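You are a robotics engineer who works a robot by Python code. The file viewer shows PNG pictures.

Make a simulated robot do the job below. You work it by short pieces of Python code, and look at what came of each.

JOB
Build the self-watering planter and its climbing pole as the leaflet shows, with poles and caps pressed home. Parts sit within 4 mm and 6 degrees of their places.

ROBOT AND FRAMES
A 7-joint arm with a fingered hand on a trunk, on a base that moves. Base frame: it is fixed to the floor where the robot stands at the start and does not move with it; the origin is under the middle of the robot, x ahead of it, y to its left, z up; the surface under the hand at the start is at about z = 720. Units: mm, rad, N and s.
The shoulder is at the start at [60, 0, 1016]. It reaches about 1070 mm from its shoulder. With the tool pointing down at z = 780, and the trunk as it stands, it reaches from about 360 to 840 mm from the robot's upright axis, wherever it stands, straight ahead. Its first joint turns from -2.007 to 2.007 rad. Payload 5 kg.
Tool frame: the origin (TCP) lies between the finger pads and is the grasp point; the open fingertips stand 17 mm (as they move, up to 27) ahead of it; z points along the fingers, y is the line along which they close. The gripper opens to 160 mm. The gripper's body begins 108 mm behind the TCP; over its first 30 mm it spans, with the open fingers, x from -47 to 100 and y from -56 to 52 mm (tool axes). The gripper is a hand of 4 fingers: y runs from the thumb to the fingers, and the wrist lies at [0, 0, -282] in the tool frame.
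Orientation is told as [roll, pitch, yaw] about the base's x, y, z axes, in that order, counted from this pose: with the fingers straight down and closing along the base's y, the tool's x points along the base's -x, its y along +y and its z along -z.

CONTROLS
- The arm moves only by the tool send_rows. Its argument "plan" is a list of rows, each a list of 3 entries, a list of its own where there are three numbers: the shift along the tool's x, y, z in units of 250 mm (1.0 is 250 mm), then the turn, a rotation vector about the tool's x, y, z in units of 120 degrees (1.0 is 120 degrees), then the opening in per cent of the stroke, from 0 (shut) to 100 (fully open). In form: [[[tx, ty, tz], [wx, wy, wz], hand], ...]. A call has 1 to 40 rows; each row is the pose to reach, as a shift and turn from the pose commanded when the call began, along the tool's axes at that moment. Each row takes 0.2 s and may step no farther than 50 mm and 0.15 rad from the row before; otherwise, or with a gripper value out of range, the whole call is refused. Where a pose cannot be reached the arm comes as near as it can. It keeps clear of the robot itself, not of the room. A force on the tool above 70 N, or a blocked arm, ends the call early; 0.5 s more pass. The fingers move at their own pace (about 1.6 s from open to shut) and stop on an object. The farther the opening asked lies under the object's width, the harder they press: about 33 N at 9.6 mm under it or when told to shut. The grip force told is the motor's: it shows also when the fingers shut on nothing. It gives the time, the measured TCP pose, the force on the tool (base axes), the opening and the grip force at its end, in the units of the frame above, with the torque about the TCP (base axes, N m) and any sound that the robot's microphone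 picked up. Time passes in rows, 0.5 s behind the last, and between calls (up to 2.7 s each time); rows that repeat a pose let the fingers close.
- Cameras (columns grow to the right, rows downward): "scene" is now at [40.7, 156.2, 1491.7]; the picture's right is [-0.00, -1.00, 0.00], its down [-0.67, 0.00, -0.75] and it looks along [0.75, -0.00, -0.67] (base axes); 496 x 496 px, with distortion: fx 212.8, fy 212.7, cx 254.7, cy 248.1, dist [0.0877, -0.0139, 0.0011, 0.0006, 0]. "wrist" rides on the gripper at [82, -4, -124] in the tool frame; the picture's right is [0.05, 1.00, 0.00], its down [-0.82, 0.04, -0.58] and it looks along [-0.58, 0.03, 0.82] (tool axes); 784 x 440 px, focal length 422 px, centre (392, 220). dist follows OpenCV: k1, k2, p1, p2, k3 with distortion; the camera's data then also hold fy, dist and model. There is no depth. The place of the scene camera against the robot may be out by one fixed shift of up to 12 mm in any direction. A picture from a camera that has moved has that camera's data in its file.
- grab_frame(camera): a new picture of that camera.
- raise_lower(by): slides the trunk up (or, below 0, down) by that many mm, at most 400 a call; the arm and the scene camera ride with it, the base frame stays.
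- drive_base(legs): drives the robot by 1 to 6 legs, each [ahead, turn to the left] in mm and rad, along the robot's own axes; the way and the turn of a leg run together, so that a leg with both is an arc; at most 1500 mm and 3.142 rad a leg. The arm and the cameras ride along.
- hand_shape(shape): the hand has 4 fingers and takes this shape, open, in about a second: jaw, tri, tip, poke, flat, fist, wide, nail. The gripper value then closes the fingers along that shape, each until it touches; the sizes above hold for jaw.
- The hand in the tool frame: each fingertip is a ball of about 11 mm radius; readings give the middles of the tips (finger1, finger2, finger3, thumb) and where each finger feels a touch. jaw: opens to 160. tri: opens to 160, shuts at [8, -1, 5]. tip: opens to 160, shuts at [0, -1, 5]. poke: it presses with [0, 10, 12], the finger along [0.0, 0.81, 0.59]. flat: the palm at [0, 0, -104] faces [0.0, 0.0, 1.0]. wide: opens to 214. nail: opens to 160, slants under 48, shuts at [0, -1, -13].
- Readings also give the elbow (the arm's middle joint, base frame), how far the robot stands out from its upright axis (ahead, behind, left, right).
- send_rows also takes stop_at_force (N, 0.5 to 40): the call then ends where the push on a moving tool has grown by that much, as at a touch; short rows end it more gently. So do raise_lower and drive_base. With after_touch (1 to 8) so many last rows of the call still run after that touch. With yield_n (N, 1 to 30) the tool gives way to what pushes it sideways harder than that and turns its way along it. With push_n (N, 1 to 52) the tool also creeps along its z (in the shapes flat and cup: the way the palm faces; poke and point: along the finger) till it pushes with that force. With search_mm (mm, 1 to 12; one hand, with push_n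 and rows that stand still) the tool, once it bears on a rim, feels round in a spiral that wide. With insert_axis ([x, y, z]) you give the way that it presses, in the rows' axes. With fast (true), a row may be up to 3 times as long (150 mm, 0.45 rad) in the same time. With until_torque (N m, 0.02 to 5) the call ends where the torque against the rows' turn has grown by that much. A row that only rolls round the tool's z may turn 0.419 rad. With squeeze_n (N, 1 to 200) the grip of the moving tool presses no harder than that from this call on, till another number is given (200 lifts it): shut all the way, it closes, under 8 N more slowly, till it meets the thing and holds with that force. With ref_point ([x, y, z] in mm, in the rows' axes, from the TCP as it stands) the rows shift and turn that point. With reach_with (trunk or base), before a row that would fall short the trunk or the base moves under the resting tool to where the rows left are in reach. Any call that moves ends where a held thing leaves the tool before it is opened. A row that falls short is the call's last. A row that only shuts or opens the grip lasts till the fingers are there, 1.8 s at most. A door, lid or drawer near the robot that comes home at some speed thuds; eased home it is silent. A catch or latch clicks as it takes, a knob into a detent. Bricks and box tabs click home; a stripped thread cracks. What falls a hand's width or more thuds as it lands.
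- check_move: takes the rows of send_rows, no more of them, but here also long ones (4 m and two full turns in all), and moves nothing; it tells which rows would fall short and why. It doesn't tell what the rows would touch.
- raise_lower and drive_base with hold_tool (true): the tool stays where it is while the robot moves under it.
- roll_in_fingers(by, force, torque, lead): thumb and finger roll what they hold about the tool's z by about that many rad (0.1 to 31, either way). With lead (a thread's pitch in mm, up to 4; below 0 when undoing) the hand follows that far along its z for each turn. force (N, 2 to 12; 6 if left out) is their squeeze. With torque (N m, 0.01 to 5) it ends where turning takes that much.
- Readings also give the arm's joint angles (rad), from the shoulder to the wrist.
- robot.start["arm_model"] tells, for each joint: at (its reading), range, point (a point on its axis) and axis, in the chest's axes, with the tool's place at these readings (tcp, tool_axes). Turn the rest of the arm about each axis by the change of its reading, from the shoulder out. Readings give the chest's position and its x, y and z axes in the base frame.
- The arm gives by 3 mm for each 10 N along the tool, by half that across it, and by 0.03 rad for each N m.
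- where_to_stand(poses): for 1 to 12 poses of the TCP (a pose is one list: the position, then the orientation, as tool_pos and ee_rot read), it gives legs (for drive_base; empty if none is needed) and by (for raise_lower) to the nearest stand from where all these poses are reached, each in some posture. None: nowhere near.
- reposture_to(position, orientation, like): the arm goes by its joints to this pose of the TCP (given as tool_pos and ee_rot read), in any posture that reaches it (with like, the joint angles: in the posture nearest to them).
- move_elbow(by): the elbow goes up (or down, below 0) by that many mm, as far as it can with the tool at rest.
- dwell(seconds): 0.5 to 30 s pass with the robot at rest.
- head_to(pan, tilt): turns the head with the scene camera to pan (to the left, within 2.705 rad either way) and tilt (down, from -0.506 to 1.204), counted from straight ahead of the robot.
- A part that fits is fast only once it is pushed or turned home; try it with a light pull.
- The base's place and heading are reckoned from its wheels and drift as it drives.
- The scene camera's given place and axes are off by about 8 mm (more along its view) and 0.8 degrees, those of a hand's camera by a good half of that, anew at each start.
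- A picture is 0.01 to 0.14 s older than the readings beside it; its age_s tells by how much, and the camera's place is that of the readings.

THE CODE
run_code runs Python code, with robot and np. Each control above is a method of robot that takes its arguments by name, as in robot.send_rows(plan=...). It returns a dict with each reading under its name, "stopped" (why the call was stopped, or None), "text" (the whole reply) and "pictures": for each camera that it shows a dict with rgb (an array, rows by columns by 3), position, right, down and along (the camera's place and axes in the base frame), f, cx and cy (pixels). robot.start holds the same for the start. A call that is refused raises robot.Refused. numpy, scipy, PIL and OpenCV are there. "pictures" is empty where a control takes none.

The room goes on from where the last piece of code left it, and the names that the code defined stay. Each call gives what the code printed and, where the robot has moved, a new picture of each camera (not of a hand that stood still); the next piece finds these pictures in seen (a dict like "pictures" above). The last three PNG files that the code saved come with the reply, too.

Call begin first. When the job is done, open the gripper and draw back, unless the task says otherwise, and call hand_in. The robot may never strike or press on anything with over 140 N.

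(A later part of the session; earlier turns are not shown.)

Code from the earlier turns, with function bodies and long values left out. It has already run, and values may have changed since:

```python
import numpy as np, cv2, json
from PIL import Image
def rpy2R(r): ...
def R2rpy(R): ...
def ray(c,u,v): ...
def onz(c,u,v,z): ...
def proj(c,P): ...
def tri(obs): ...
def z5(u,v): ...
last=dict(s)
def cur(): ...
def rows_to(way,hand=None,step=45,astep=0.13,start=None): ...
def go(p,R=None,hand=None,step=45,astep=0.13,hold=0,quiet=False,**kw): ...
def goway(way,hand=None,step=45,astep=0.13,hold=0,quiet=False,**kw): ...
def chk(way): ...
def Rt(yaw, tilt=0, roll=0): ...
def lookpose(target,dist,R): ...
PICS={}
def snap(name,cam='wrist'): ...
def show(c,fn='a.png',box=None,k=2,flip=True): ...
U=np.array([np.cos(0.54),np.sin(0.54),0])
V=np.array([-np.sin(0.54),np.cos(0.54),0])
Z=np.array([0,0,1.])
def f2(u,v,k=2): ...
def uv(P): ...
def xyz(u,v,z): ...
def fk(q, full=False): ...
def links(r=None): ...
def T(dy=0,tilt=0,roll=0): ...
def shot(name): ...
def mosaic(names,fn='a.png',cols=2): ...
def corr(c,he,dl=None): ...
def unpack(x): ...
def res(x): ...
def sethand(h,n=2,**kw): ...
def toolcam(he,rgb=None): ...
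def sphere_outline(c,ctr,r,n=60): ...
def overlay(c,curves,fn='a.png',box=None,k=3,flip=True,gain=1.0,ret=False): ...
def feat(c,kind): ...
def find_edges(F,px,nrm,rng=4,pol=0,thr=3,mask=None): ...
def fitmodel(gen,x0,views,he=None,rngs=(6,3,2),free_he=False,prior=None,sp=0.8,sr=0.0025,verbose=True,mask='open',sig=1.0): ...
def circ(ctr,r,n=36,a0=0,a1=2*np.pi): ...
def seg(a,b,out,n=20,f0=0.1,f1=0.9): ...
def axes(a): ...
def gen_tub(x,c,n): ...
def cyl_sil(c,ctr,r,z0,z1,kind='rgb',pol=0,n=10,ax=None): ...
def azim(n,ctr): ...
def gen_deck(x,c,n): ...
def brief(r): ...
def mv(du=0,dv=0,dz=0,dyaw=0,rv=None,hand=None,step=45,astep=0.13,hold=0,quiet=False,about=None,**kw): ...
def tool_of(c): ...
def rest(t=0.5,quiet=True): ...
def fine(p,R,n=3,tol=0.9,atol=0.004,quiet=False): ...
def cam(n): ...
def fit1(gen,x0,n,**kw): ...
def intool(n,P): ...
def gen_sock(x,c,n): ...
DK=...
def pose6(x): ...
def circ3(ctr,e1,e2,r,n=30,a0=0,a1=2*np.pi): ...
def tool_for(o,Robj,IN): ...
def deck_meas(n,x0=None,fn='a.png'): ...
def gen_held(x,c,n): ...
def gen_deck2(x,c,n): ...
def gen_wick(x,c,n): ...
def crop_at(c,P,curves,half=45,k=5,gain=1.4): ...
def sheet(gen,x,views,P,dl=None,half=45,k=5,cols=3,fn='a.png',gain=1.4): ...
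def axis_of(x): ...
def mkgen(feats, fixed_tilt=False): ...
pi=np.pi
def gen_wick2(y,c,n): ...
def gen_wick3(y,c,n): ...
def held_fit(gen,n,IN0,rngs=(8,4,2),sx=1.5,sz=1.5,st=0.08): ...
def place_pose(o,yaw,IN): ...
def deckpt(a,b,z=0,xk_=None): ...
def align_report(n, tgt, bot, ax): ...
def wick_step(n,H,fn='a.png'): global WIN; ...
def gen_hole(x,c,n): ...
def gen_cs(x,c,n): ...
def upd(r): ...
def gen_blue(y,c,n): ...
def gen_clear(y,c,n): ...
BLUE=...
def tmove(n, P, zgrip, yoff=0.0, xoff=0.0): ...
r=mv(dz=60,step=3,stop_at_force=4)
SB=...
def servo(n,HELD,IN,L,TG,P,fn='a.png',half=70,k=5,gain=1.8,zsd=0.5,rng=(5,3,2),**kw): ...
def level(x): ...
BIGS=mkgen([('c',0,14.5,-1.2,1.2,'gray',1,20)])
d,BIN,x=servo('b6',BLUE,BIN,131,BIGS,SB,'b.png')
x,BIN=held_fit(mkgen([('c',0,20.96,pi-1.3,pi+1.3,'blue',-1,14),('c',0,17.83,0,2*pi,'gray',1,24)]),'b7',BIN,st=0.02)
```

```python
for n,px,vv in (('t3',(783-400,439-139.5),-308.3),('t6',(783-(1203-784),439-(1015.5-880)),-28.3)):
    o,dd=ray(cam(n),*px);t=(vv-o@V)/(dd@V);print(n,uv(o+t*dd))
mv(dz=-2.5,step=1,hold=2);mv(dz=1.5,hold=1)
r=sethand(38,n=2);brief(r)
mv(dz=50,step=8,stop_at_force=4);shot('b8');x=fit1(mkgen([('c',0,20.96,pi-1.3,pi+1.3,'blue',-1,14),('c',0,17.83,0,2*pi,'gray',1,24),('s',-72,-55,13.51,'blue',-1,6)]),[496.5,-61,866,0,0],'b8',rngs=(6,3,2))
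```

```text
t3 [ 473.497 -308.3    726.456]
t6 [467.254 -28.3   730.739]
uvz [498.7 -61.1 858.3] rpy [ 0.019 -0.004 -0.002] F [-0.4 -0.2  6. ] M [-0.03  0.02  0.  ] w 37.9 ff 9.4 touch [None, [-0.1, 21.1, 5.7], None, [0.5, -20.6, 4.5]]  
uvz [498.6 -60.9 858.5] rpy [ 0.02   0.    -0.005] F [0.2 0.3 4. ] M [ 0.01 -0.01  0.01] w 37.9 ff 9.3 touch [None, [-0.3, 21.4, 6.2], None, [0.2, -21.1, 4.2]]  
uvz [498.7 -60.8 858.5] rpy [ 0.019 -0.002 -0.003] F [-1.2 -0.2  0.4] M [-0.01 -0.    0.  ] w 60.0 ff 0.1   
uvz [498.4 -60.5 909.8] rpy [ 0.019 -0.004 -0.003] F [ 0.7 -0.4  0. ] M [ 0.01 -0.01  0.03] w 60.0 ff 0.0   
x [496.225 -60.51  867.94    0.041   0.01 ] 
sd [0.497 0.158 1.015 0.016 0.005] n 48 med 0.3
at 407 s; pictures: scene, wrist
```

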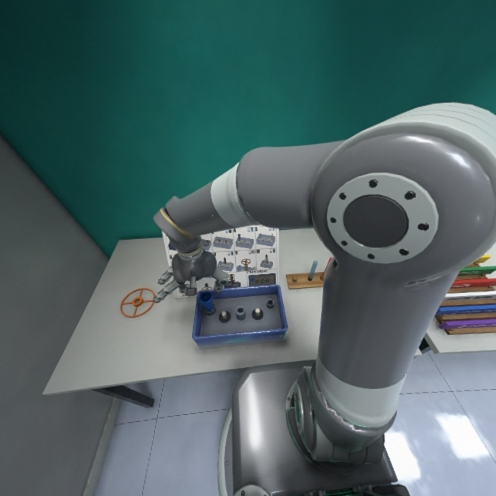

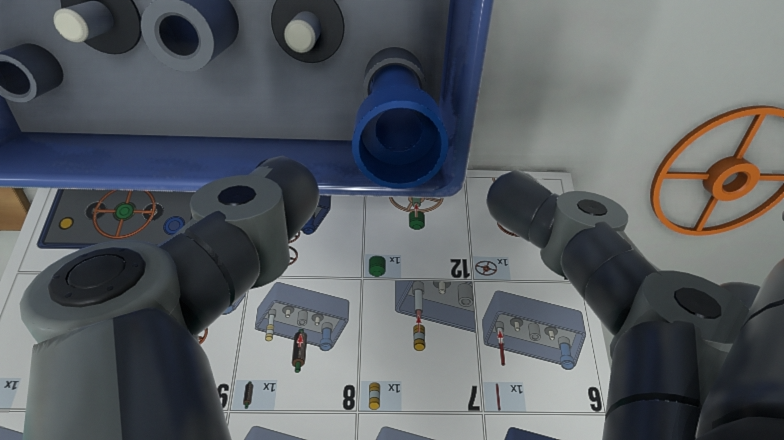

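```python
go(xyz(500,-80,990),T(0),hand=25)
PC=xyz(618.3,-463.5,0)
way=[(xyz(560,-330,1000),T(-0.8)),(PC+Z*980,T(-pi/2))];goway(way,hold=2);rest()
chk([(PC+Z*845,T(-pi/2))])
go(PC+Z*885,T(-pi/2),step=20,hold=1);fine(PC+Z*885,T(-pi/2));shot('k1');print(links(),last['joint angles'])
CLEAR=mkgen([('c',0,8.72,pi-1.3,pi+1.3,'blue',-1,12),('s',-85,-8,8.72,'blue',-1,16),('c',-118.6,8.75,-1.1,1.1,'gray',1,10)])
x=fit1(CLEAR,[618.3,-463.5,850.5,0,0],'k1',rngs=(6,3,2),prior=lambda x:(x[2]-850.5)/0.7);print(intool('k1',xyz(*x[:3])))
overlay(cam('k1'),[g[0] for g in CLEAR(x,cam('k1'),'k1')],box=(300,20,500,220),k=4,gain=1.4)
```

```text
uvz [504.7 -81.9 988.5] rpy [-0.001  0.     0.006] F [-1.  -1.   0.5] M [ 0.02  0.02 -0.02] w 42.1 ff 1.9   
uvz [ 614.1 -464.5  982.4] rpy [ 0.    -0.007 -1.575] F [ 0.3 -0.7 -0.4] M [-0.06 -0.02 -0.02] w 40.3 ff 0.0   
every row is in reach
fingertips at the last pose, as now bent (base frame): [[857.0, 12.0, 858.0], [792.0, -62.0, 838.0], [889.0, -39.0, 858.0], [738.0, -95.0, 840.0]]
uvz [ 616.7 -459.8  885.8] rpy [-0.004  0.001 -1.566] F [-0.9 -0.6 -0.5] M [-0.02 -0.02 -0.04] w 40.3 ff 0.2   
uvz [ 618.1 -463.   884.2] rpy [ 0.004  0.001 -1.566] F [-0.2  0.4  0.9] M [0.01 0.03 0.  ] w 40.3 ff 0.0   
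[array([ 176.235, -334.053, 1020.294]), array([ 294.445, -399.66 , 1384.933]), array([ 617.045, -464.305, 1166.035]), array([ 618.454, -463.722,  884.339])] [0.632, 0.258, 0.363, 2.019, -0.389, 1.028, -0.464]
x [ 618.923 -462.242  850.803   -0.002   -0.001] 
sd [0.188 0.435 0.679 0.003 0.003] n 54 med 0.26
[ 1.524  0.968 32.788]
at 416 s; pictures: scene, wrist, a.png
```

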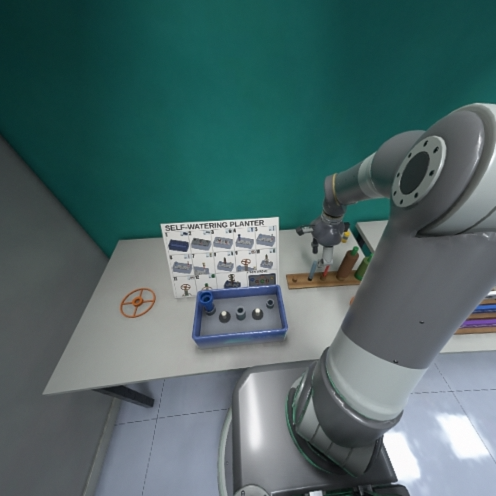

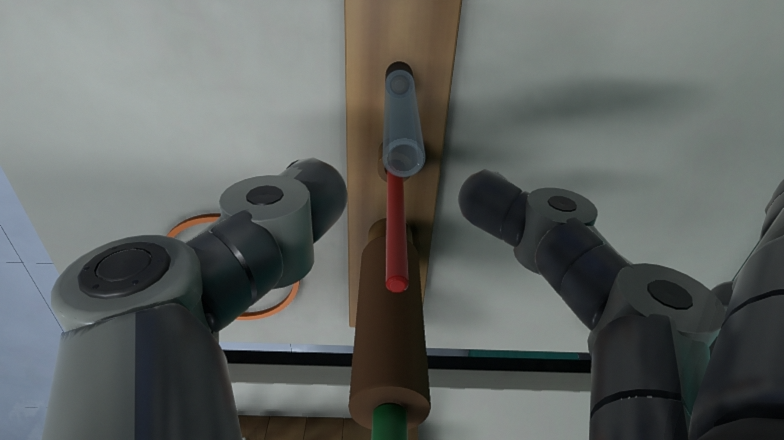

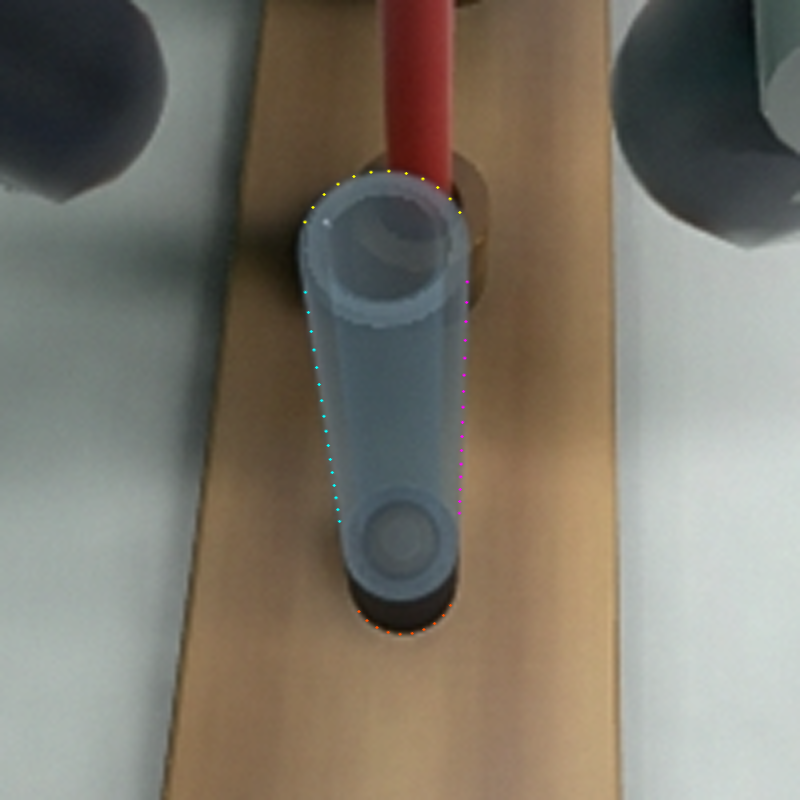

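```python
d=tmove('k1',xyz(*x[:3]),-5.5);print(d)
mv(*d,step=5,stop_at_force=4,hold=1);rest(quiet=False);shot('k2')
x=fit1(CLEAR,[618.3,-463.5,850.5,0,0],'k2',rngs=(6,3,2),prior=lambda x:(x[2]-850.5)/0.7);t=intool('k2',xyz(*x[:3]));print(t)
if max(abs(t[:2]))>0.9:
    d=tmove('k2',xyz(*x[:3]),t[2]);mv(*(0.8*d),hold=2)
r=sethand(0,n=3,squeeze_n=8);brief(r);rest(1.0,quiet=False);shot('k3')
x,KIN=held_fit(CLEAR,'k3',(np.array([0,0,t[2]]),np.array([0,0,-1.])))
overlay(cam('k3'),[g[0] for g in CLEAR(x,cam('k3'),'k3')],box=(300,50,500,250),k=4,gain=1.4)
if abs(KIN[1][1])<0.05 and last['finger_force']>5:
    r=mv(dz=45,step=3,stop_at_force=3)
```

```text
[  1.19    1.596 -38.279]
uvz [ 620.3 -460.8  846.9] rpy [ 0.004  0.001 -1.566] F [-0.1  0.5 -0.5] M [ 0.01 -0.05  0.  ] w 40.3 ff 0.1   
uvz [ 620.5 -460.8  846.9] rpy [ 0.004  0.001 -1.566] F [ 0.1  0.4 -0.3] M [ 0.02 -0.   -0.03] w 40.3 ff 0.1   
x [ 619.076 -463.708  850.901   -0.002   -0.005] 
sd [0.192 0.568 0.683 0.003 0.004] n 54 med 0.48
[-2.174 -0.652 -3.782]
uvz [ 619.  -462.5  846.2] rpy [ 0.004  0.001 -1.566] F [-1.  -0.2 -0.6] M [0.01 0.01 0.  ] w 40.3 ff 0.1   
uvz [ 619.  -462.5  846.1] rpy [ 0.004  0.001 -1.566] F [-0.3 -0.5  0.2] M [0.01 0.01 0.01] w 16.1 ff 7.4 touch [None, [-2.3, 8.0, 4.5], None, [-1.7, -10.5, 4.0]]  
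uvz [ 619.  -462.5  846.2] rpy [ 0.004  0.001 -1.566] F [ 0.2 -0.7 -0.3] M [-0.02 -0.03 -0.02] w 16.1 ff 8.2 touch [None, [-1.6, 7.9, 5.5], None, [-2.3, -9.7, 4.2]]  
x [ 617.333 -464.487  853.274    0.003   -0.001] 
sd [0.191 0.853 1.066 0.003 0.005] n 47 med 0.32
in tool (array([-0.815, -0.244, -5.926]), array([-0.001,  0.008, -1.   ]))
uvz [ 618.8 -463.6  892. ] rpy [ 0.004  0.001 -1.566] F [0.2 0.1 0.2] M [-0.05 -0.02  0.02] w 16.1 ff 7.7 touch [None, [-1.8, 8.3, 5.2], None, [-2.2, -10.4, 3.6]]
at 426 s; pictures: scene, wrist, a.png
```

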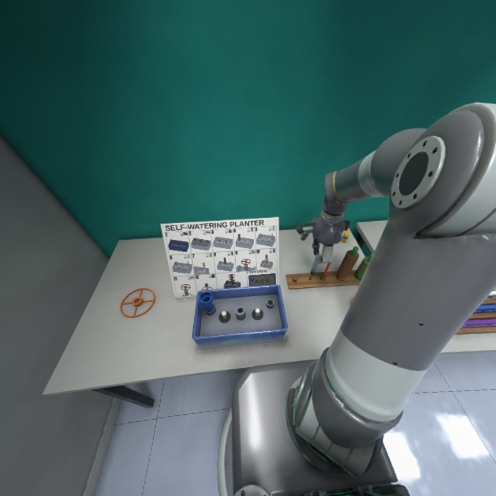

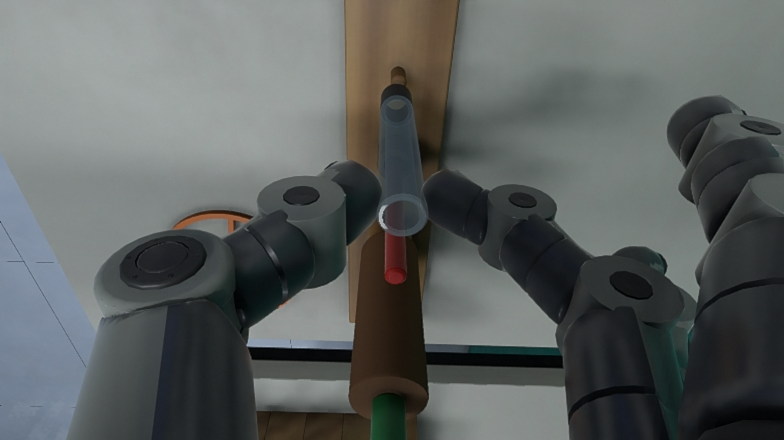

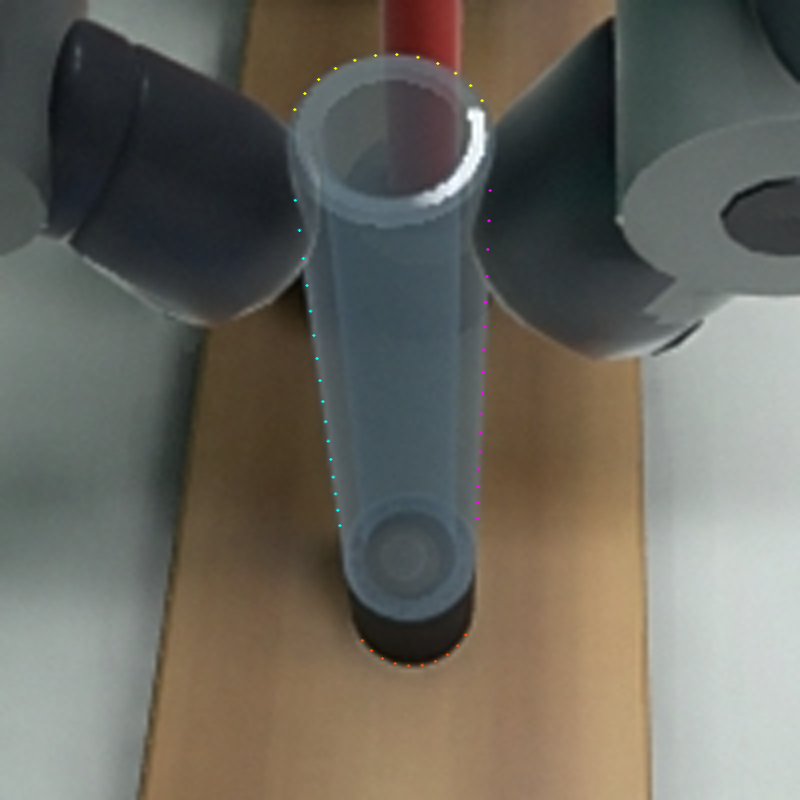

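```python
mv(dz=110,step=20,hold=1)
SS=deckpt(*DK['small'][:3]);print(uv(SS))
pW,RW=place_pose(SS+Z*(118.6+60),0.0,KIN)
way=[(xyz(530,-340,1000),T(-0.8)),(pW,RW)];chk(way+[(pW-Z*120,RW)])
goway(way,step=25,hold=2);fine(pW,RW);print(links(),last['joint angles'])
CLEARH=mkgen([('c',0,8.72,pi-1.2,pi+1.2,'rgb',0,12),('s',-85,-28,8.72,'rgb',0,12),('s',-114,-103,8.75,'gray',1,4),('c',-118.6,8.75,-1.2,1.2,'gray',1,12)])
SMS=mkgen([('c',0,9.5,-1.7,1.7,'gray',1,20)])
d,KIN,x=servo('k4',CLEARH,KIN,118.6,SMS,SS,half=90,k=4,sx=0.7,sz=0.5,st=0.03)
```

```text
uvz [ 621.7 -462.7 1001.5] rpy [ 0.006 -0.    -1.565] F [ 0.1 -0.8 -0.5] M [ 0.01 -0.02  0.02] w 16.1 ff 8.3 touch [None, [-1.5, 8.5, 4.5], None, [-1.7, -10.5, 4.3]]  
[ 498.338 -276.756  789.287]
every row is in reach
fingertips at the last pose, as now bent (base frame): [[493.0, 84.0, 838.0], [559.0, 32.0, 837.0], [544.0, 115.0, 839.0], [577.0, 1.0, 838.0]]
uvz [ 494.5 -277.9  961. ] rpy [ 0.009  0.002 -0.004] F [ 0.2 -0.1 -0.6] M [-0.03  0.02  0.  ] w 16.0 ff 8.5 touch [None, [-2.1, 10.0, 5.0], None, [-1.1, -8.5, 4.6]]  
uvz [ 497.3 -275.9  962.5] rpy [ 0.008 -0.007 -0.   ] F [ 0.1 -0.4  0.2] M [0.01 0.01 0.  ] w 16.0 ff 7.5 touch [None, [-1.4, 9.2, 4.9], None, [-2.4, -8.9, 3.5]]  
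[array([ 176.235, -334.05 , 1019.4  ]), array([ 135.622, -301.971, 1404.845]), array([ 496.03 , -278.64 , 1244.507]), array([ 497.838, -276.139,  962.824])] [0.353, -0.218, 0.447, 2.288, -0.222, 1.23, -1.864]
x [ 498.396 -275.879  968.888    0.       0.044] 
sd [0.38  0.222 0.432 0.003 0.003] n 49 med 0.41
in tool (array([-1.149,  0.762, -6.217]), array([-0.005,  0.052, -0.999]))
target [ 497.101 -277.154  789.288]
target-axis [-1.272  6.652] target-bottom [ -1.28    3.955 -61.115] lean [0.    0.044]
at 435 s; pictures: scene, wrist, a.png
```

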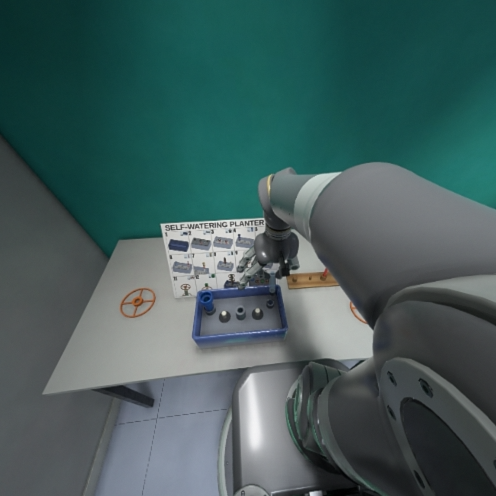

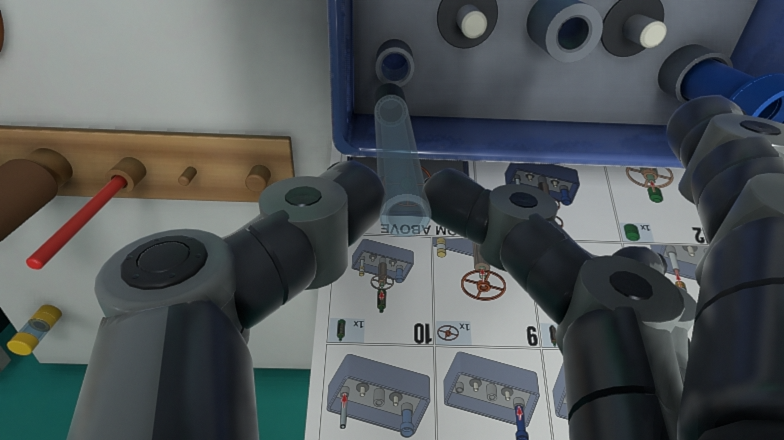

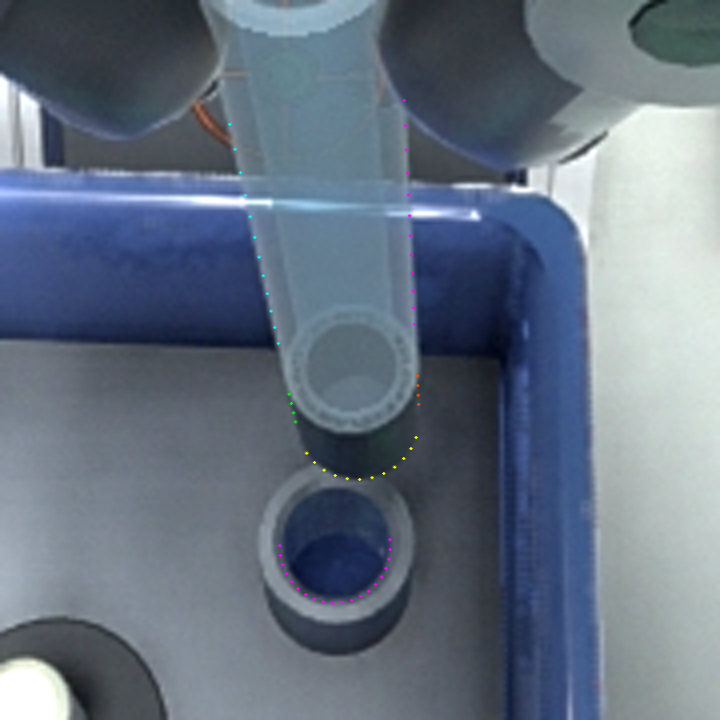

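```python
L=118.6
mv(d[0],d[1],d[2]+25,rv=level(x),about=xyz(*x[:3])-L*axis_of(x),step=8,astep=0.02,stop_at_force=3,hold=1);rest()
d,KIN,x=servo('k5',CLEARH,KIN,L,SMS,SS,half=70,k=5,sx=0.7,sz=0.5,st=0.03)
mv(0.8*d[0],0.8*d[1],d[2]+9,step=4,stop_at_force=3,hold=1);rest()
SMS=mkgen([('c',0,9.5,-1.1,1.1,'gray',1,20)])
d,KIN,x=servo('k6',CLEARH,KIN,L,SMS,SS,'b.png',half=70,k=5,sx=0.7,sz=0.5,st=0.03,rng=(3,2,2))
```

```text
uvz [ 496.8 -277.1  927. ] rpy [0.05  0.    0.001] F [-0.1  0.1  0.2] M [ 0.    0.04 -0.01] w 16.0 ff 8.0 touch [None, [-2.1, 9.5, 5.8], None, [-1.9, -8.4, 4.1]]  
x [ 496.914 -276.184  933.779    0.025    0.001] 
sd [0.367 0.219 0.425 0.007 0.004] n 44 med 0.23
in tool (array([-0.883,  0.669, -6.224]), array([-0.026,  0.052, -0.998]))
target [ 497.058 -276.056  789.287]
target-axis [3.763 0.212] target-bottom [  3.114   0.197 -25.929] lean [0.025 0.001]
uvz [ 498.  -277.2  910.4] rpy [0.05  0.    0.001] F [-0.4  0.3  0. ] M [-0.02 -0.01  0.01] w 16.0 ff 8.2 touch [None, [-2.2, 8.7, 5.5], None, [-1.5, -9.7, 4.2]]  
x [ 499.74  -276.926  918.109    0.045    0.003] 
sd [0.36  0.196 0.423 0.003 0.003] n 55 med 0.19
in tool (array([-0.973,  0.607, -6.293]), array([-0.047,  0.053, -0.997]))
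target [ 498.221 -276.417  789.289]
target-axis [4.275 0.858] target-bottom [  3.81    0.83  -10.339] lean [0.045 0.003]
at 439 s; pictures: scene, wrist, a.png, b.png
```

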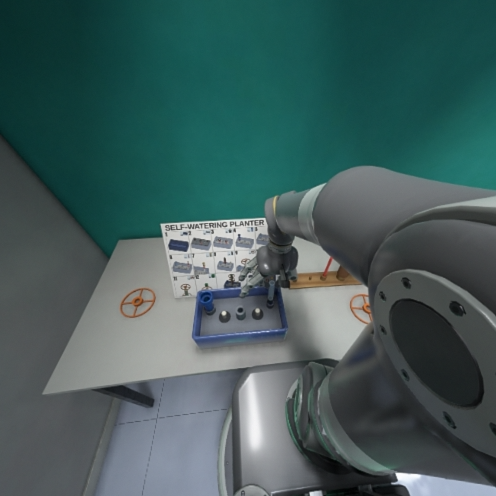

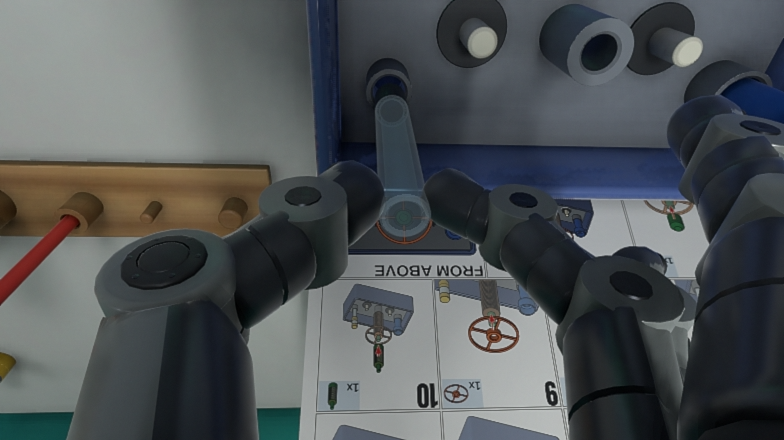

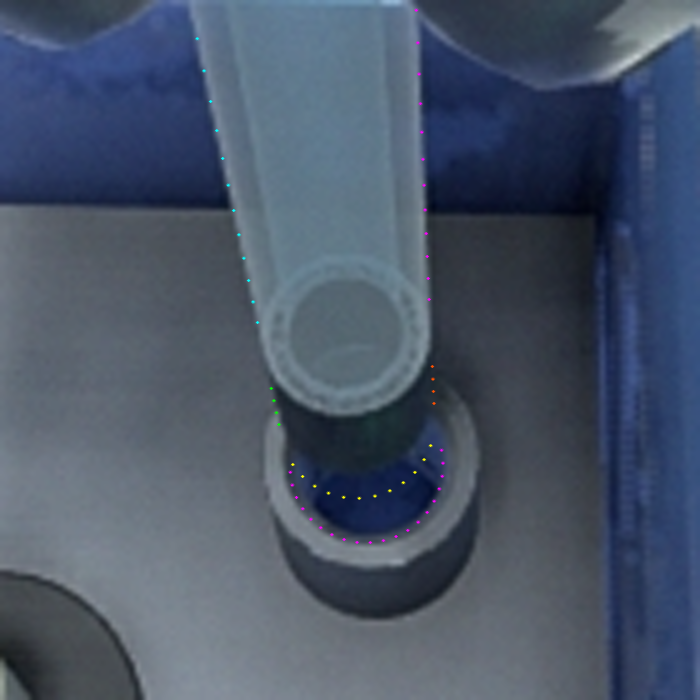

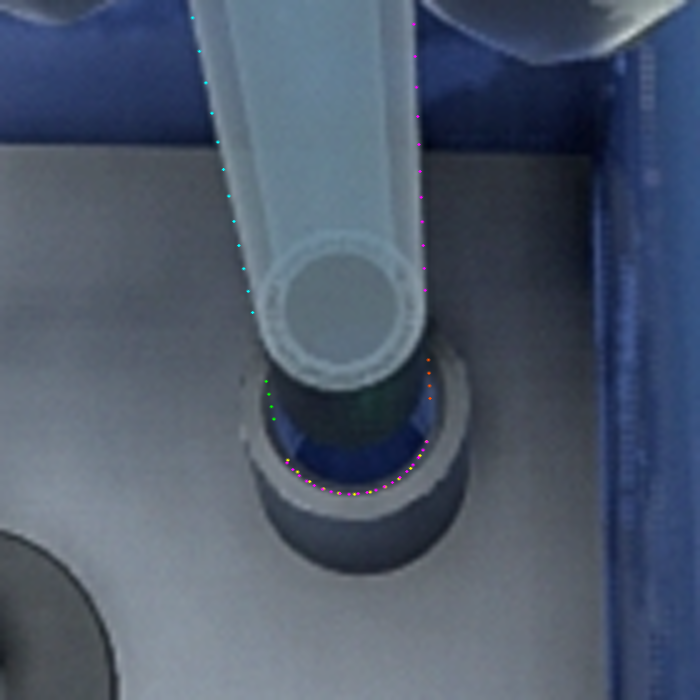

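```python
def gen_cl2(y,c,n):
    return mkgen([('c',0,8.72,pi-1.2,pi+1.2,'rgb',0,12),('s',-85,-28,8.72,'rgb',0,12),('c',y[5],8.72,-1.1,1.1,'gray',-1,14),('c',-118.6,8.75,-1.2,1.2,'gray',1,12)])(y[:5],c,n)
for n in ('k1','k2'):
    y=fit1(gen_cl2,[618.9,-463,850.5,0,0,-100],n,rngs=(5,3,2),prior=lambda x:(x[2]-850.5)/0.3)
ZR=y[5]
CLEARH=mkgen([('c',0,8.72,pi-1.2,pi+1.2,'rgb',0,12),('s',-85,-28,8.72,'rgb',0,12),('c',ZR,8.72,-1.1,1.1,'gray',-1,20)])
KIN=(np.array([-1.0,0.7,-5.6]),np.array([-0.003,0.052,-0.999]))
for n in ('k3','k4','k5'): held_fit(CLEARH,n,KIN,rngs=(8,3,2),sx=0.5,sz=0.5,st=0.05)
d,KIN,x=servo('k6',CLEARH,KIN,L,SMS,SS,'b.png',half=70,k=5,sx=0.5,sz=0.5,st=0.03,rng=(3,2,2))
```

```text
x [ 618.809 -462.234  850.528   -0.003   -0.001  -99.847] 
sd [0.206 0.255 0.299 0.003 0.003 1.025] n 62 med 0.11
x [ 619.133 -463.885  850.546   -0.003   -0.006  -99.985] 
sd [0.217 0.297 0.299 0.003 0.003 0.76 ] n 62 med 0.14
x [ 617.348 -464.603  853.013    0.002   -0.   ] 
sd [0.215 0.327 0.397 0.003 0.003] n 56 med 0.21
in tool (array([-0.931, -0.23 , -5.666]), array([-0.   ,  0.007, -1.   ]))
x [ 498.463 -275.737  968.558   -0.002    0.046] 
sd [0.339 0.229 0.4   0.003 0.003] n 55 med 0.24
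in tool (array([-1.214,  0.901, -5.885]), array([-0.003,  0.054, -0.999]))
x [ 497.088 -276.108  933.321   -0.      -0.004] 
sd [0.33  0.214 0.396 0.003 0.003] n 56 med 0.27
in tool (array([-1.058,  0.721, -5.763]), array([-0.001,  0.048, -0.999]))
x [ 499.831 -276.804  917.612   -0.001   -0.002] 
sd [0.325 0.203 0.393 0.003 0.003] n 56 med 0.19
in tool (array([-1.064,  0.703, -5.79 ]), array([-0.001,  0.048, -0.999]))
target [ 498.214 -276.437  789.289]
target-axis [-1.724  0.052] target-bottom [-1.715  0.076 -9.723] lean [-0.001 -0.002]
at 439 s; pictures: b.png
```

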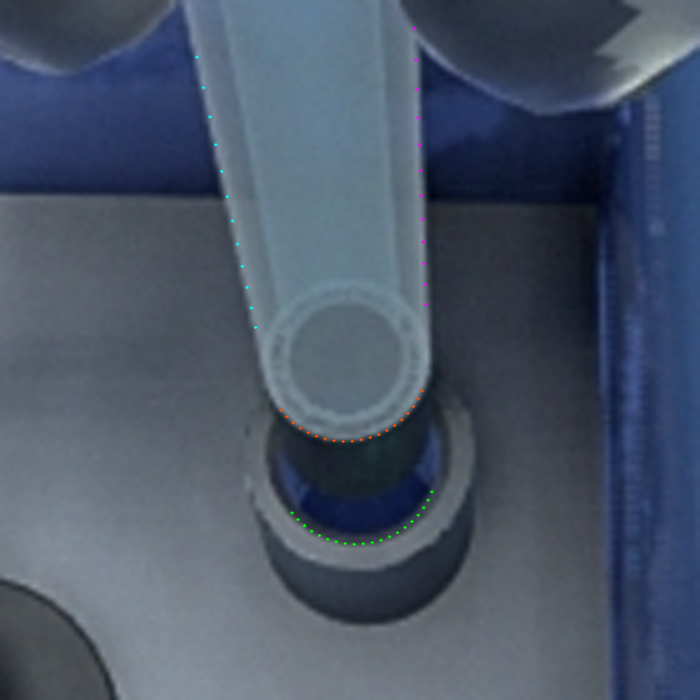

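```python
for i in range(3):
    mv(0.8*d[0],0.8*d[1],d[2]+4.5,step=3,hold=1,quiet=True);rest()
    d,KIN,x=servo('k7',CLEARH,KIN,L,SMS,SS,'b.png',half=70,k=5,sx=0.5,sz=0.5,st=0.03,rng=(3,2,2))
    if np.hypot(d[0],d[1])<0.7: break
if np.hypot(d[0],d[1])<0.8:
    mv(dz=-70,step=2,stop_at_force=3);rest(quiet=False)
```

```text
x [ 499.086 -277.067  911.753   -0.001   -0.002] 
sd [0.325 0.195 0.393 0.003 0.003] n 56 med 0.23
in tool (array([-0.994,  0.716, -5.876]), array([-0.   ,  0.048, -0.999]))
target [ 497.197 -277.383  789.291]
target-axis [-1.999 -0.57 ] target-bottom [-1.996 -0.562 -3.863] lean [-0.001 -0.002]
x [ 496.876 -277.743  912.698   -0.002   -0.004] 
sd [0.325 0.193 0.392 0.003 0.003] n 56 med 0.22
in tool (array([-0.929,  0.684, -5.975]), array([ 0.   ,  0.048, -0.999]))
target [ 497.122 -276.962  789.29 ]
target-axis [0.057 0.242] target-bottom [ 0.065  0.263 -4.809] lean [-0.002 -0.004]
uvz [ 497.7 -278.2  845.7] rpy [0.051 0.    0.001] F [-0.1  0.6  1.6] M [ 0.05 -0.01  0.02] w 16.0 ff 7.8 touch [None, [-1.6, 9.1, 4.9], None, [-1.7, -9.0, 5.2]]  STOP stopped in row 31: the force on the tool changed by as much as was asked; the commanded pose now lies on the r
uvz [ 497.7 -278.2  845.7] rpy [0.051 0.    0.001] F [-0.2 -0.2  0.1] M [-0.02  0.02 -0.01] w 16.0 ff 8.0 touch [None, [-2.0, 9.3, 4.1], None, [-1.5, -9.1, 4.1]]
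at 449 s; pictures: scene, wrist, b.png
```

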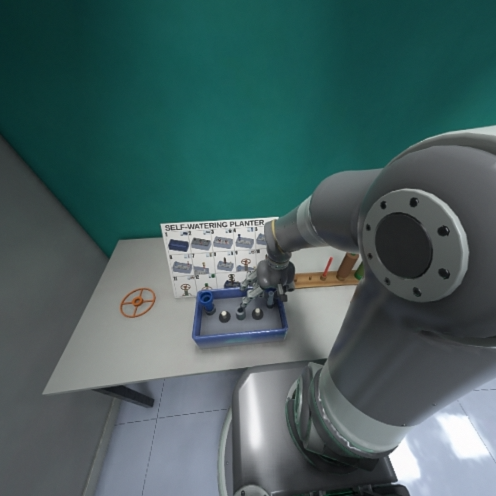

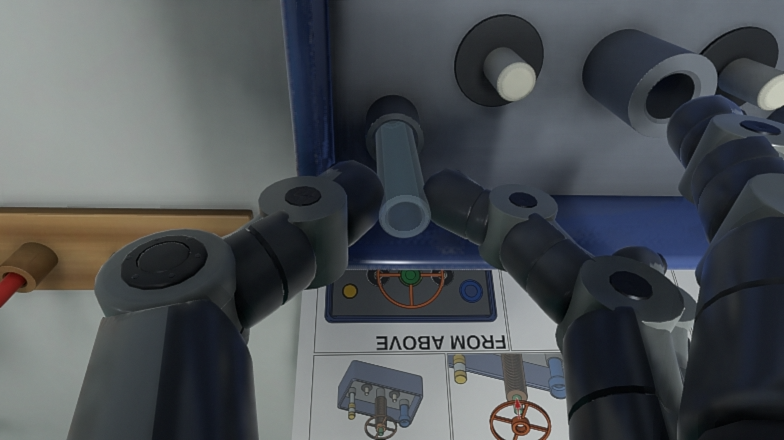

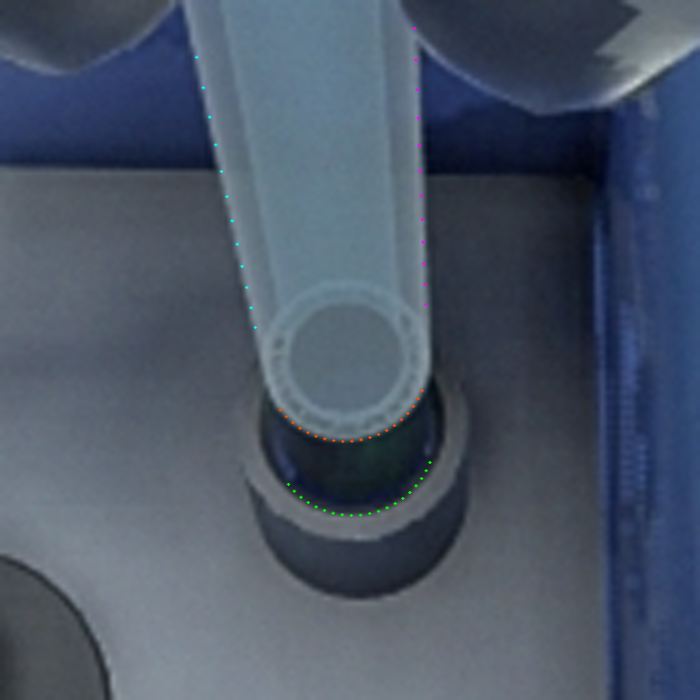

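```python
r=sethand(22,n=2);brief(r)
mv(dz=40,step=8,stop_at_force=4);rest();shot('k8')
go(xyz(500,-277,910),T(-0.9),hold=1);rest();shot('k9')
go(xyz(500,-277,925),T(-pi/2),hold=1);rest();shot('k10')
CLT=mkgen([('c',0,8.72,pi-1.2,pi+1.2,'rgb',0,14),('s',-50,-8,8.72,'rgb',0,10)])
xc,_,dl=fitmodel(CLT,[497.5,-277,851.5,0,0],['k8','k9','k10'],rngs=(5,3,2),mask=None)
sheet(CLT,xc,['k8','k9','k10'],xyz(*xc[:3])-Z*20,dl,half=60,k=4)
def gen_red(y,c,n):
    return mkgen([('c',0,y[5]-0.4,pi-1.2,pi+1.2,'red',-1,10),('s',-105,-4,y[5],'red',-1,16)])(y[:5],c,n)
yr,_,dl=fitmodel(gen_red,[618.7,-518.5,868,0,0,5],['c1','c4','c5','c6','c7','c8','r1','r2'],rngs=(4,3,2))
sheet(gen_red,yr,['c4','c7','r2'],xyz(618.7,-518.5,800),dl,half=85,k=3,fn='b.png')
```

```text
uvz [ 497.7 -278.2  845.3] rpy [0.051 0.    0.001] F [ 0.2 -0.3 -1.1] M [ 0.01 -0.01 -0.03] w 35.7 ff 0.1   
uvz [ 496.9 -277.8  889.3] rpy [0.051 0.    0.001] F [-0.3 -0.4 -1.1] M [0.01 0.02 0.02] w 35.7 ff 0.1   
uvz [ 499.4 -278.1  908.4] rpy [ 0.004  0.002 -0.9  ] F [ 0.2 -0.2 -0.1] M [ 0.02 -0.   -0.01] w 35.7 ff 0.1   
uvz [ 501.9 -276.1  924.2] rpy [ 0.005 -0.001 -1.57 ] F [ 0.6  0.2 -0.4] M [ 0.02 -0.01  0.  ] w 35.7 ff 0.0   
x [ 498.577 -276.781  854.008    0.003   -0.004] 
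sd [0.632 0.579 1.298 0.007 0.007] n 102 med 0.23
x [ 618.323 -518.37   868.459    0.001   -0.002    4.786] 
sd [0.407 0.366 0.576 0.004 0.002 0.062] n 324 med 0.13
at 458 s; pictures: scene, wrist, a.png, b.png
```

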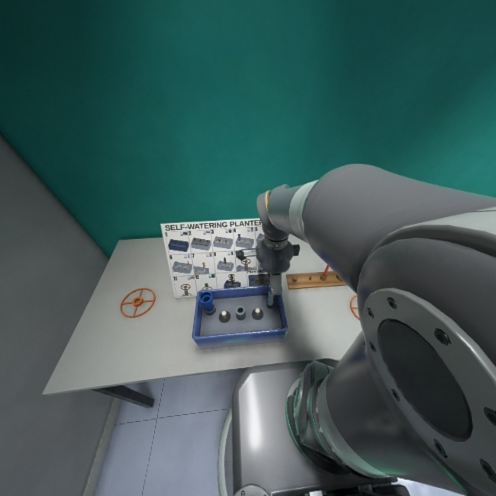

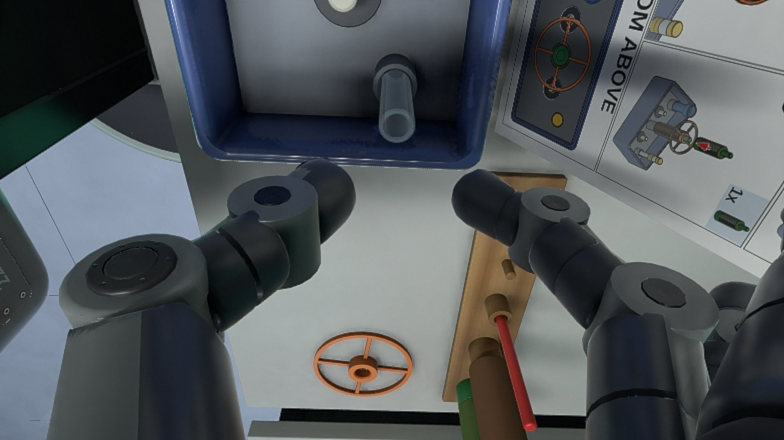

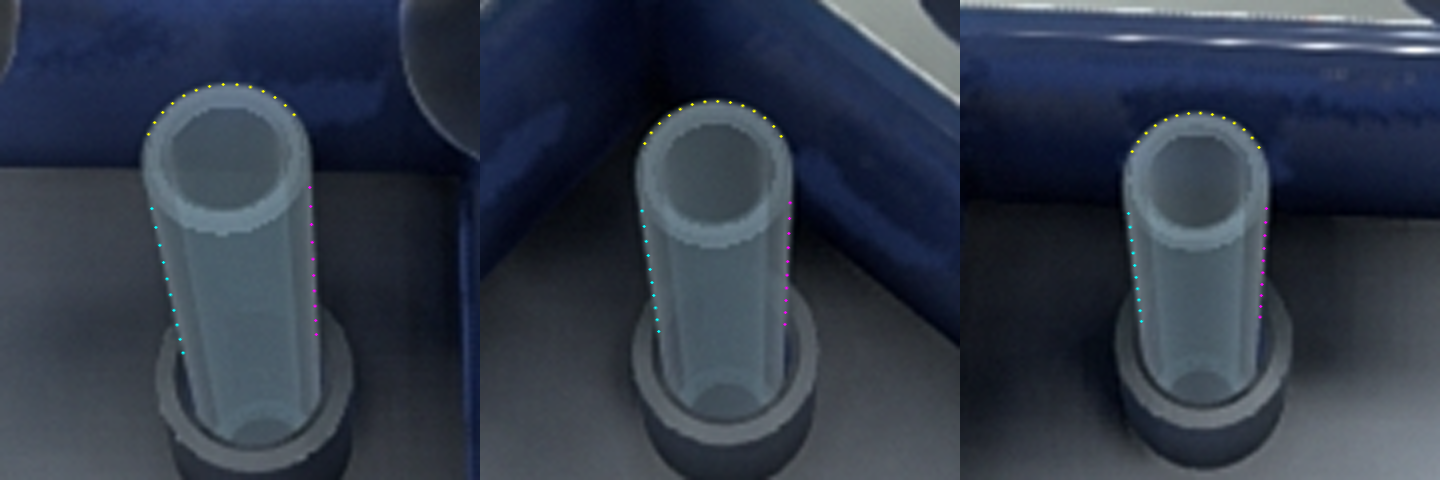

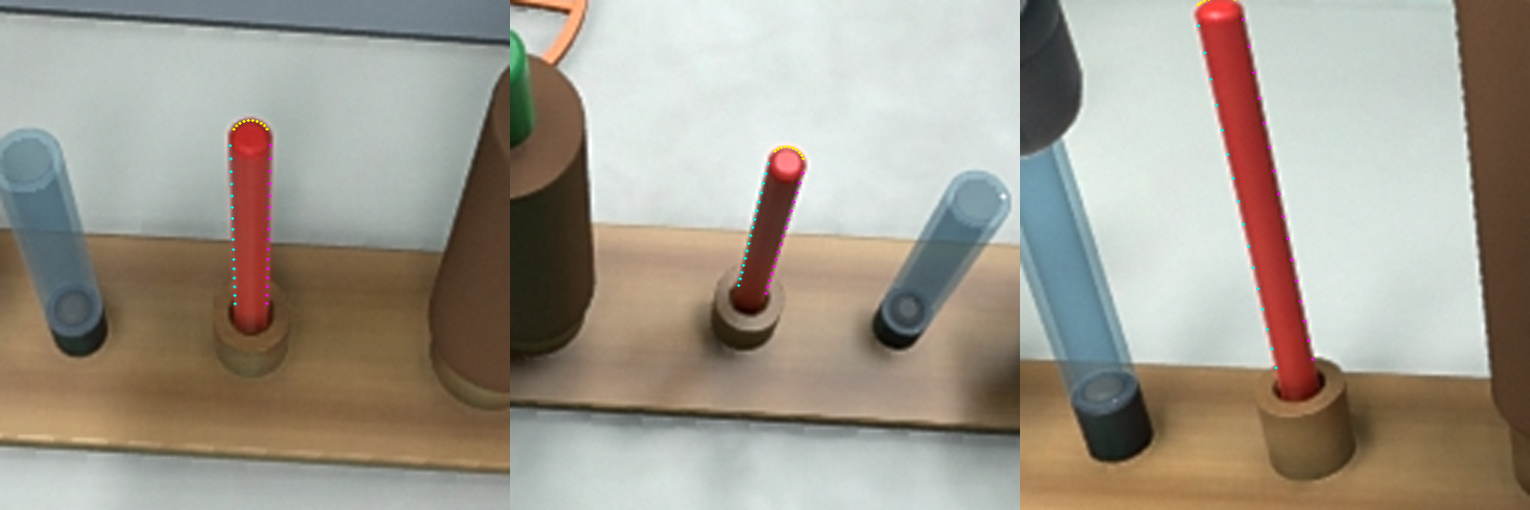

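```python
PR=xyz(618.3,-518.4,0)
goway([(xyz(520,-330,985),T(-pi/2)),(PR+Z*985,T(-pi/2))],hand=20,hold=2);rest()
go(PR+Z*900,T(-pi/2),step=15,hold=1,stop_at_force=4);fine(PR+Z*900,T(-pi/2));shot('m1')
RED=mkgen([('c',0,4.4,pi-1.2,pi+1.2,'red',-1,10),('s',-105,-4,4.79,'red',-1,16)])
x=fit1(RED,[618.3,-518.4,868.5,0,0],'m1',rngs=(6,3,2),prior=lambda x:np.r_[(x[2]-868.5)/0.5,x[3]/0.005,x[4]/0.005]);print(intool('m1',xyz(*x[:3])))
d=tmove('m1',xyz(*x[:3]),-1.5);mv(0.7*d[0],0.7*d[1],d[2],step=5,stop_at_force=4,hold=1);rest()
for i in range(3):
    shot('m2');x=fit1(RED,[618.3,-518.4,868.5,0,0],'m2',rngs=(8,3,2),prior=lambda x:np.r_[(x[2]-868.5)/0.5,x[3]/0.005,x[4]/0.005],verbose=False);t=intool('m2',xyz(*x[:3]));print(t,x)
    if max(abs(t[:2]))<0.8: break
    d=tmove('m2',xyz(*x[:3]),-1.5);mv(*(0.7*d),hold=2,quiet=True);rest()
overlay(cam('m2'),[g[0] for g in RED(x,cam('m2'),'m2')],box=(300,50,500,250),k=4,gain=1.4)
```

```text
uvz [ 619.7 -518.6  982.6] rpy [-0.002  0.004 -1.575] F [-1.   0.6  0. ] M [ 0.04 -0.03 -0.02] w 31.2 ff 0.0   
uvz [ 613.7 -519.1  902.8] rpy [-0.005 -0.005 -1.568] F [ 0.6  0.4 -0.9] M [-0.02  0.   -0.02] w 31.2 ff 0.0   
uvz [ 618.3 -518.8  900.3] rpy [-0.002  0.004 -1.574] F [-0.   0.9 -0.7] M [-0.01  0.04 -0.02] w 31.2 ff 0.1   
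x [ 618.719 -516.933  868.52    -0.001   -0.   ] 
sd [0.153 0.326 0.495 0.003 0.005] n 42 med 0.13
[ 0.855  1.547 31.467]
uvz [ 618.6 -517.2  868.4] rpy [-0.002  0.004 -1.576] F [0.7 0.2 0.4] M [-0.01 -0.   -0.03] w 31.2 ff 0.0   
[-0.656  1.038 -1.807] [ 619.059 -517.133  868.553   -0.      -0.001]
[-1.761 -0.03  -0.191] [ 618.753 -518.707  868.564    0.      -0.001]
[-0.125 -1.001 -1.047] [ 619.942 -517.637  868.546   -0.      -0.001]
at 474 s; pictures: scene, wrist, a.png
```

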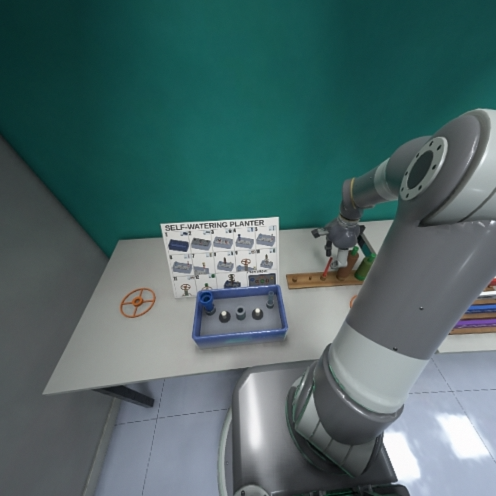

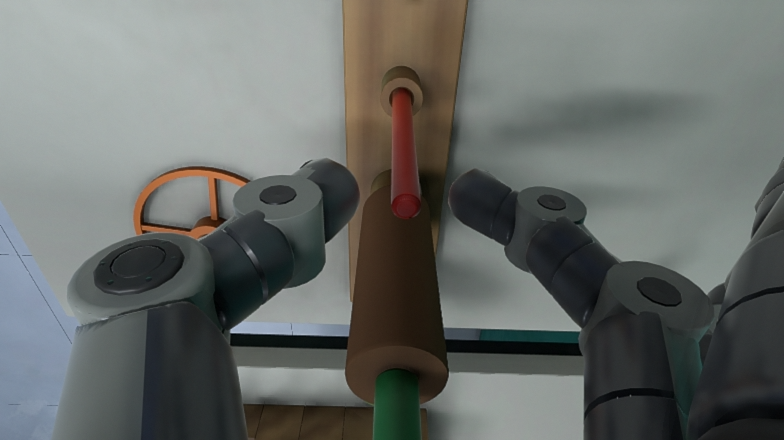

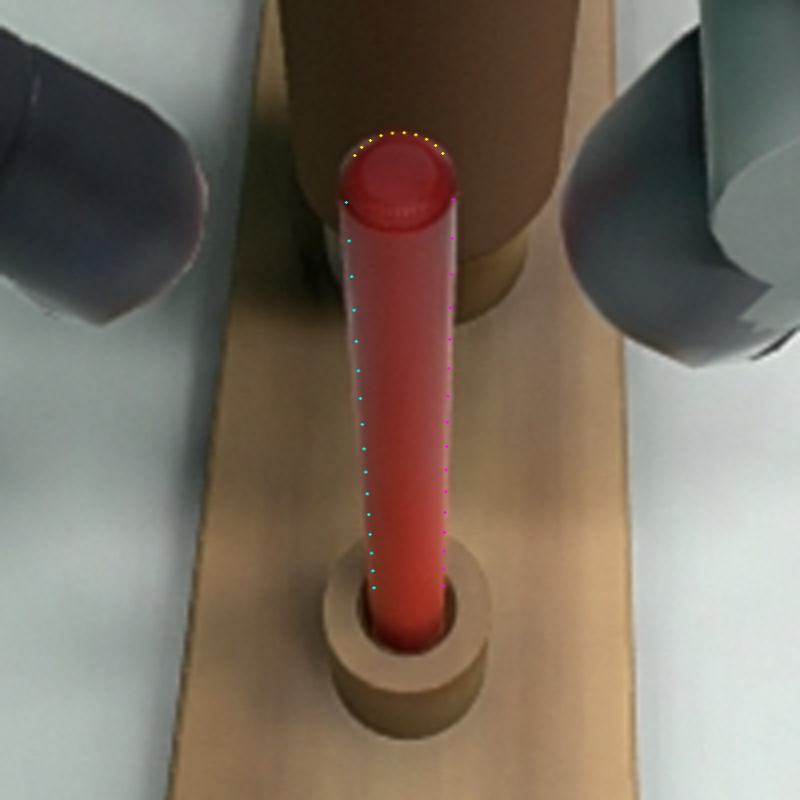

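```python
mv(dz=-1.2,hold=1,quiet=True)
r=sethand(0,n=3,squeeze_n=7);brief(r);rest(1.0,quiet=False);shot('m3')
x,RIN=held_fit(RED,'m3',(np.array([0,0,-2.5]),np.array([0,0,-1.])),sx=0.7,sz=0.7,st=0.01)
if last['finger_force']>4:
    r=mv(dz=45,step=3,stop_at_force=3);rest(1.0);shot('m4')
    def gen_r2(y,c,n): return mkgen([('c',0,4.4,pi-1.2,pi+1.2,'red',-1,10),('s',-125,-20,4.79,'red',-1,16),('c',y[5],4.6,-1.2,1.2,'red',-1,12)])(y[:5],c,n)
    pt,Rl=tool_of(PICS['m4']);o=pt+Rl@RIN[0];a=Rl@RIN[1];x0=np.array([*uv(o),(a@U)/a[2],(a@V)/a[2],-137])
    y=fit1(gen_r2,x0,'m4',rngs=(6,3,2),prior=lambda y:np.r_[(y[:3]-x0[:3])/0.7,(y[4]-x0[4])/0.002])
    overlay(cam('m4'),[g[0] for g in gen_r2(y,cam('m4'),'m4')],box=(300,40,500,240),k=4,gain=1.4)
```

```text
uvz [ 618.1 -518.3  865.9] rpy [-0.001  0.003 -1.575] F [ 0.2 -0.4 -0.5] M [-0.02  0.03 -0.02] w 7.4 ff 7.0 touch [None, [0.9, 4.9, 5.7], None, [1.5, -5.2, 4.3]]  
uvz [ 618.  -518.4  866. ] rpy [-0.001  0.003 -1.575] F [-0.7  0.2  0.1] M [ 0.01 -0.01 -0.02] w 7.4 ff 7.3 touch [None, [0.8, 5.2, 6.4], None, [0.9, -5.3, 4.5]]  
x [ 617.986 -519.234  868.435    0.002   -0.006] 
sd [0.181 0.411 0.572 0.004 0.01 ] n 42 med 0.32
in tool (array([-0.048,  0.175, -2.692]), array([-0.003,  0.   , -1.   ]))
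uvz [ 620.5 -518.4  911.5] rpy [-0.001  0.003 -1.575] F [-0.   0.1 -0.7] M [ 0.03 -0.01  0.03] w 7.4 ff 7.1 touch [None, [0.7, 4.4, 6.0], None, [0.6, -4.5, 4.0]]  
x [ 619.197 -516.963  914.221    0.02    -0.006 -138.53 ] 
sd [0.176 0.406 0.568 0.002 0.002 1.54 ] n 54 med 0.19
at 482 s; pictures: scene, wrist, a.png
```

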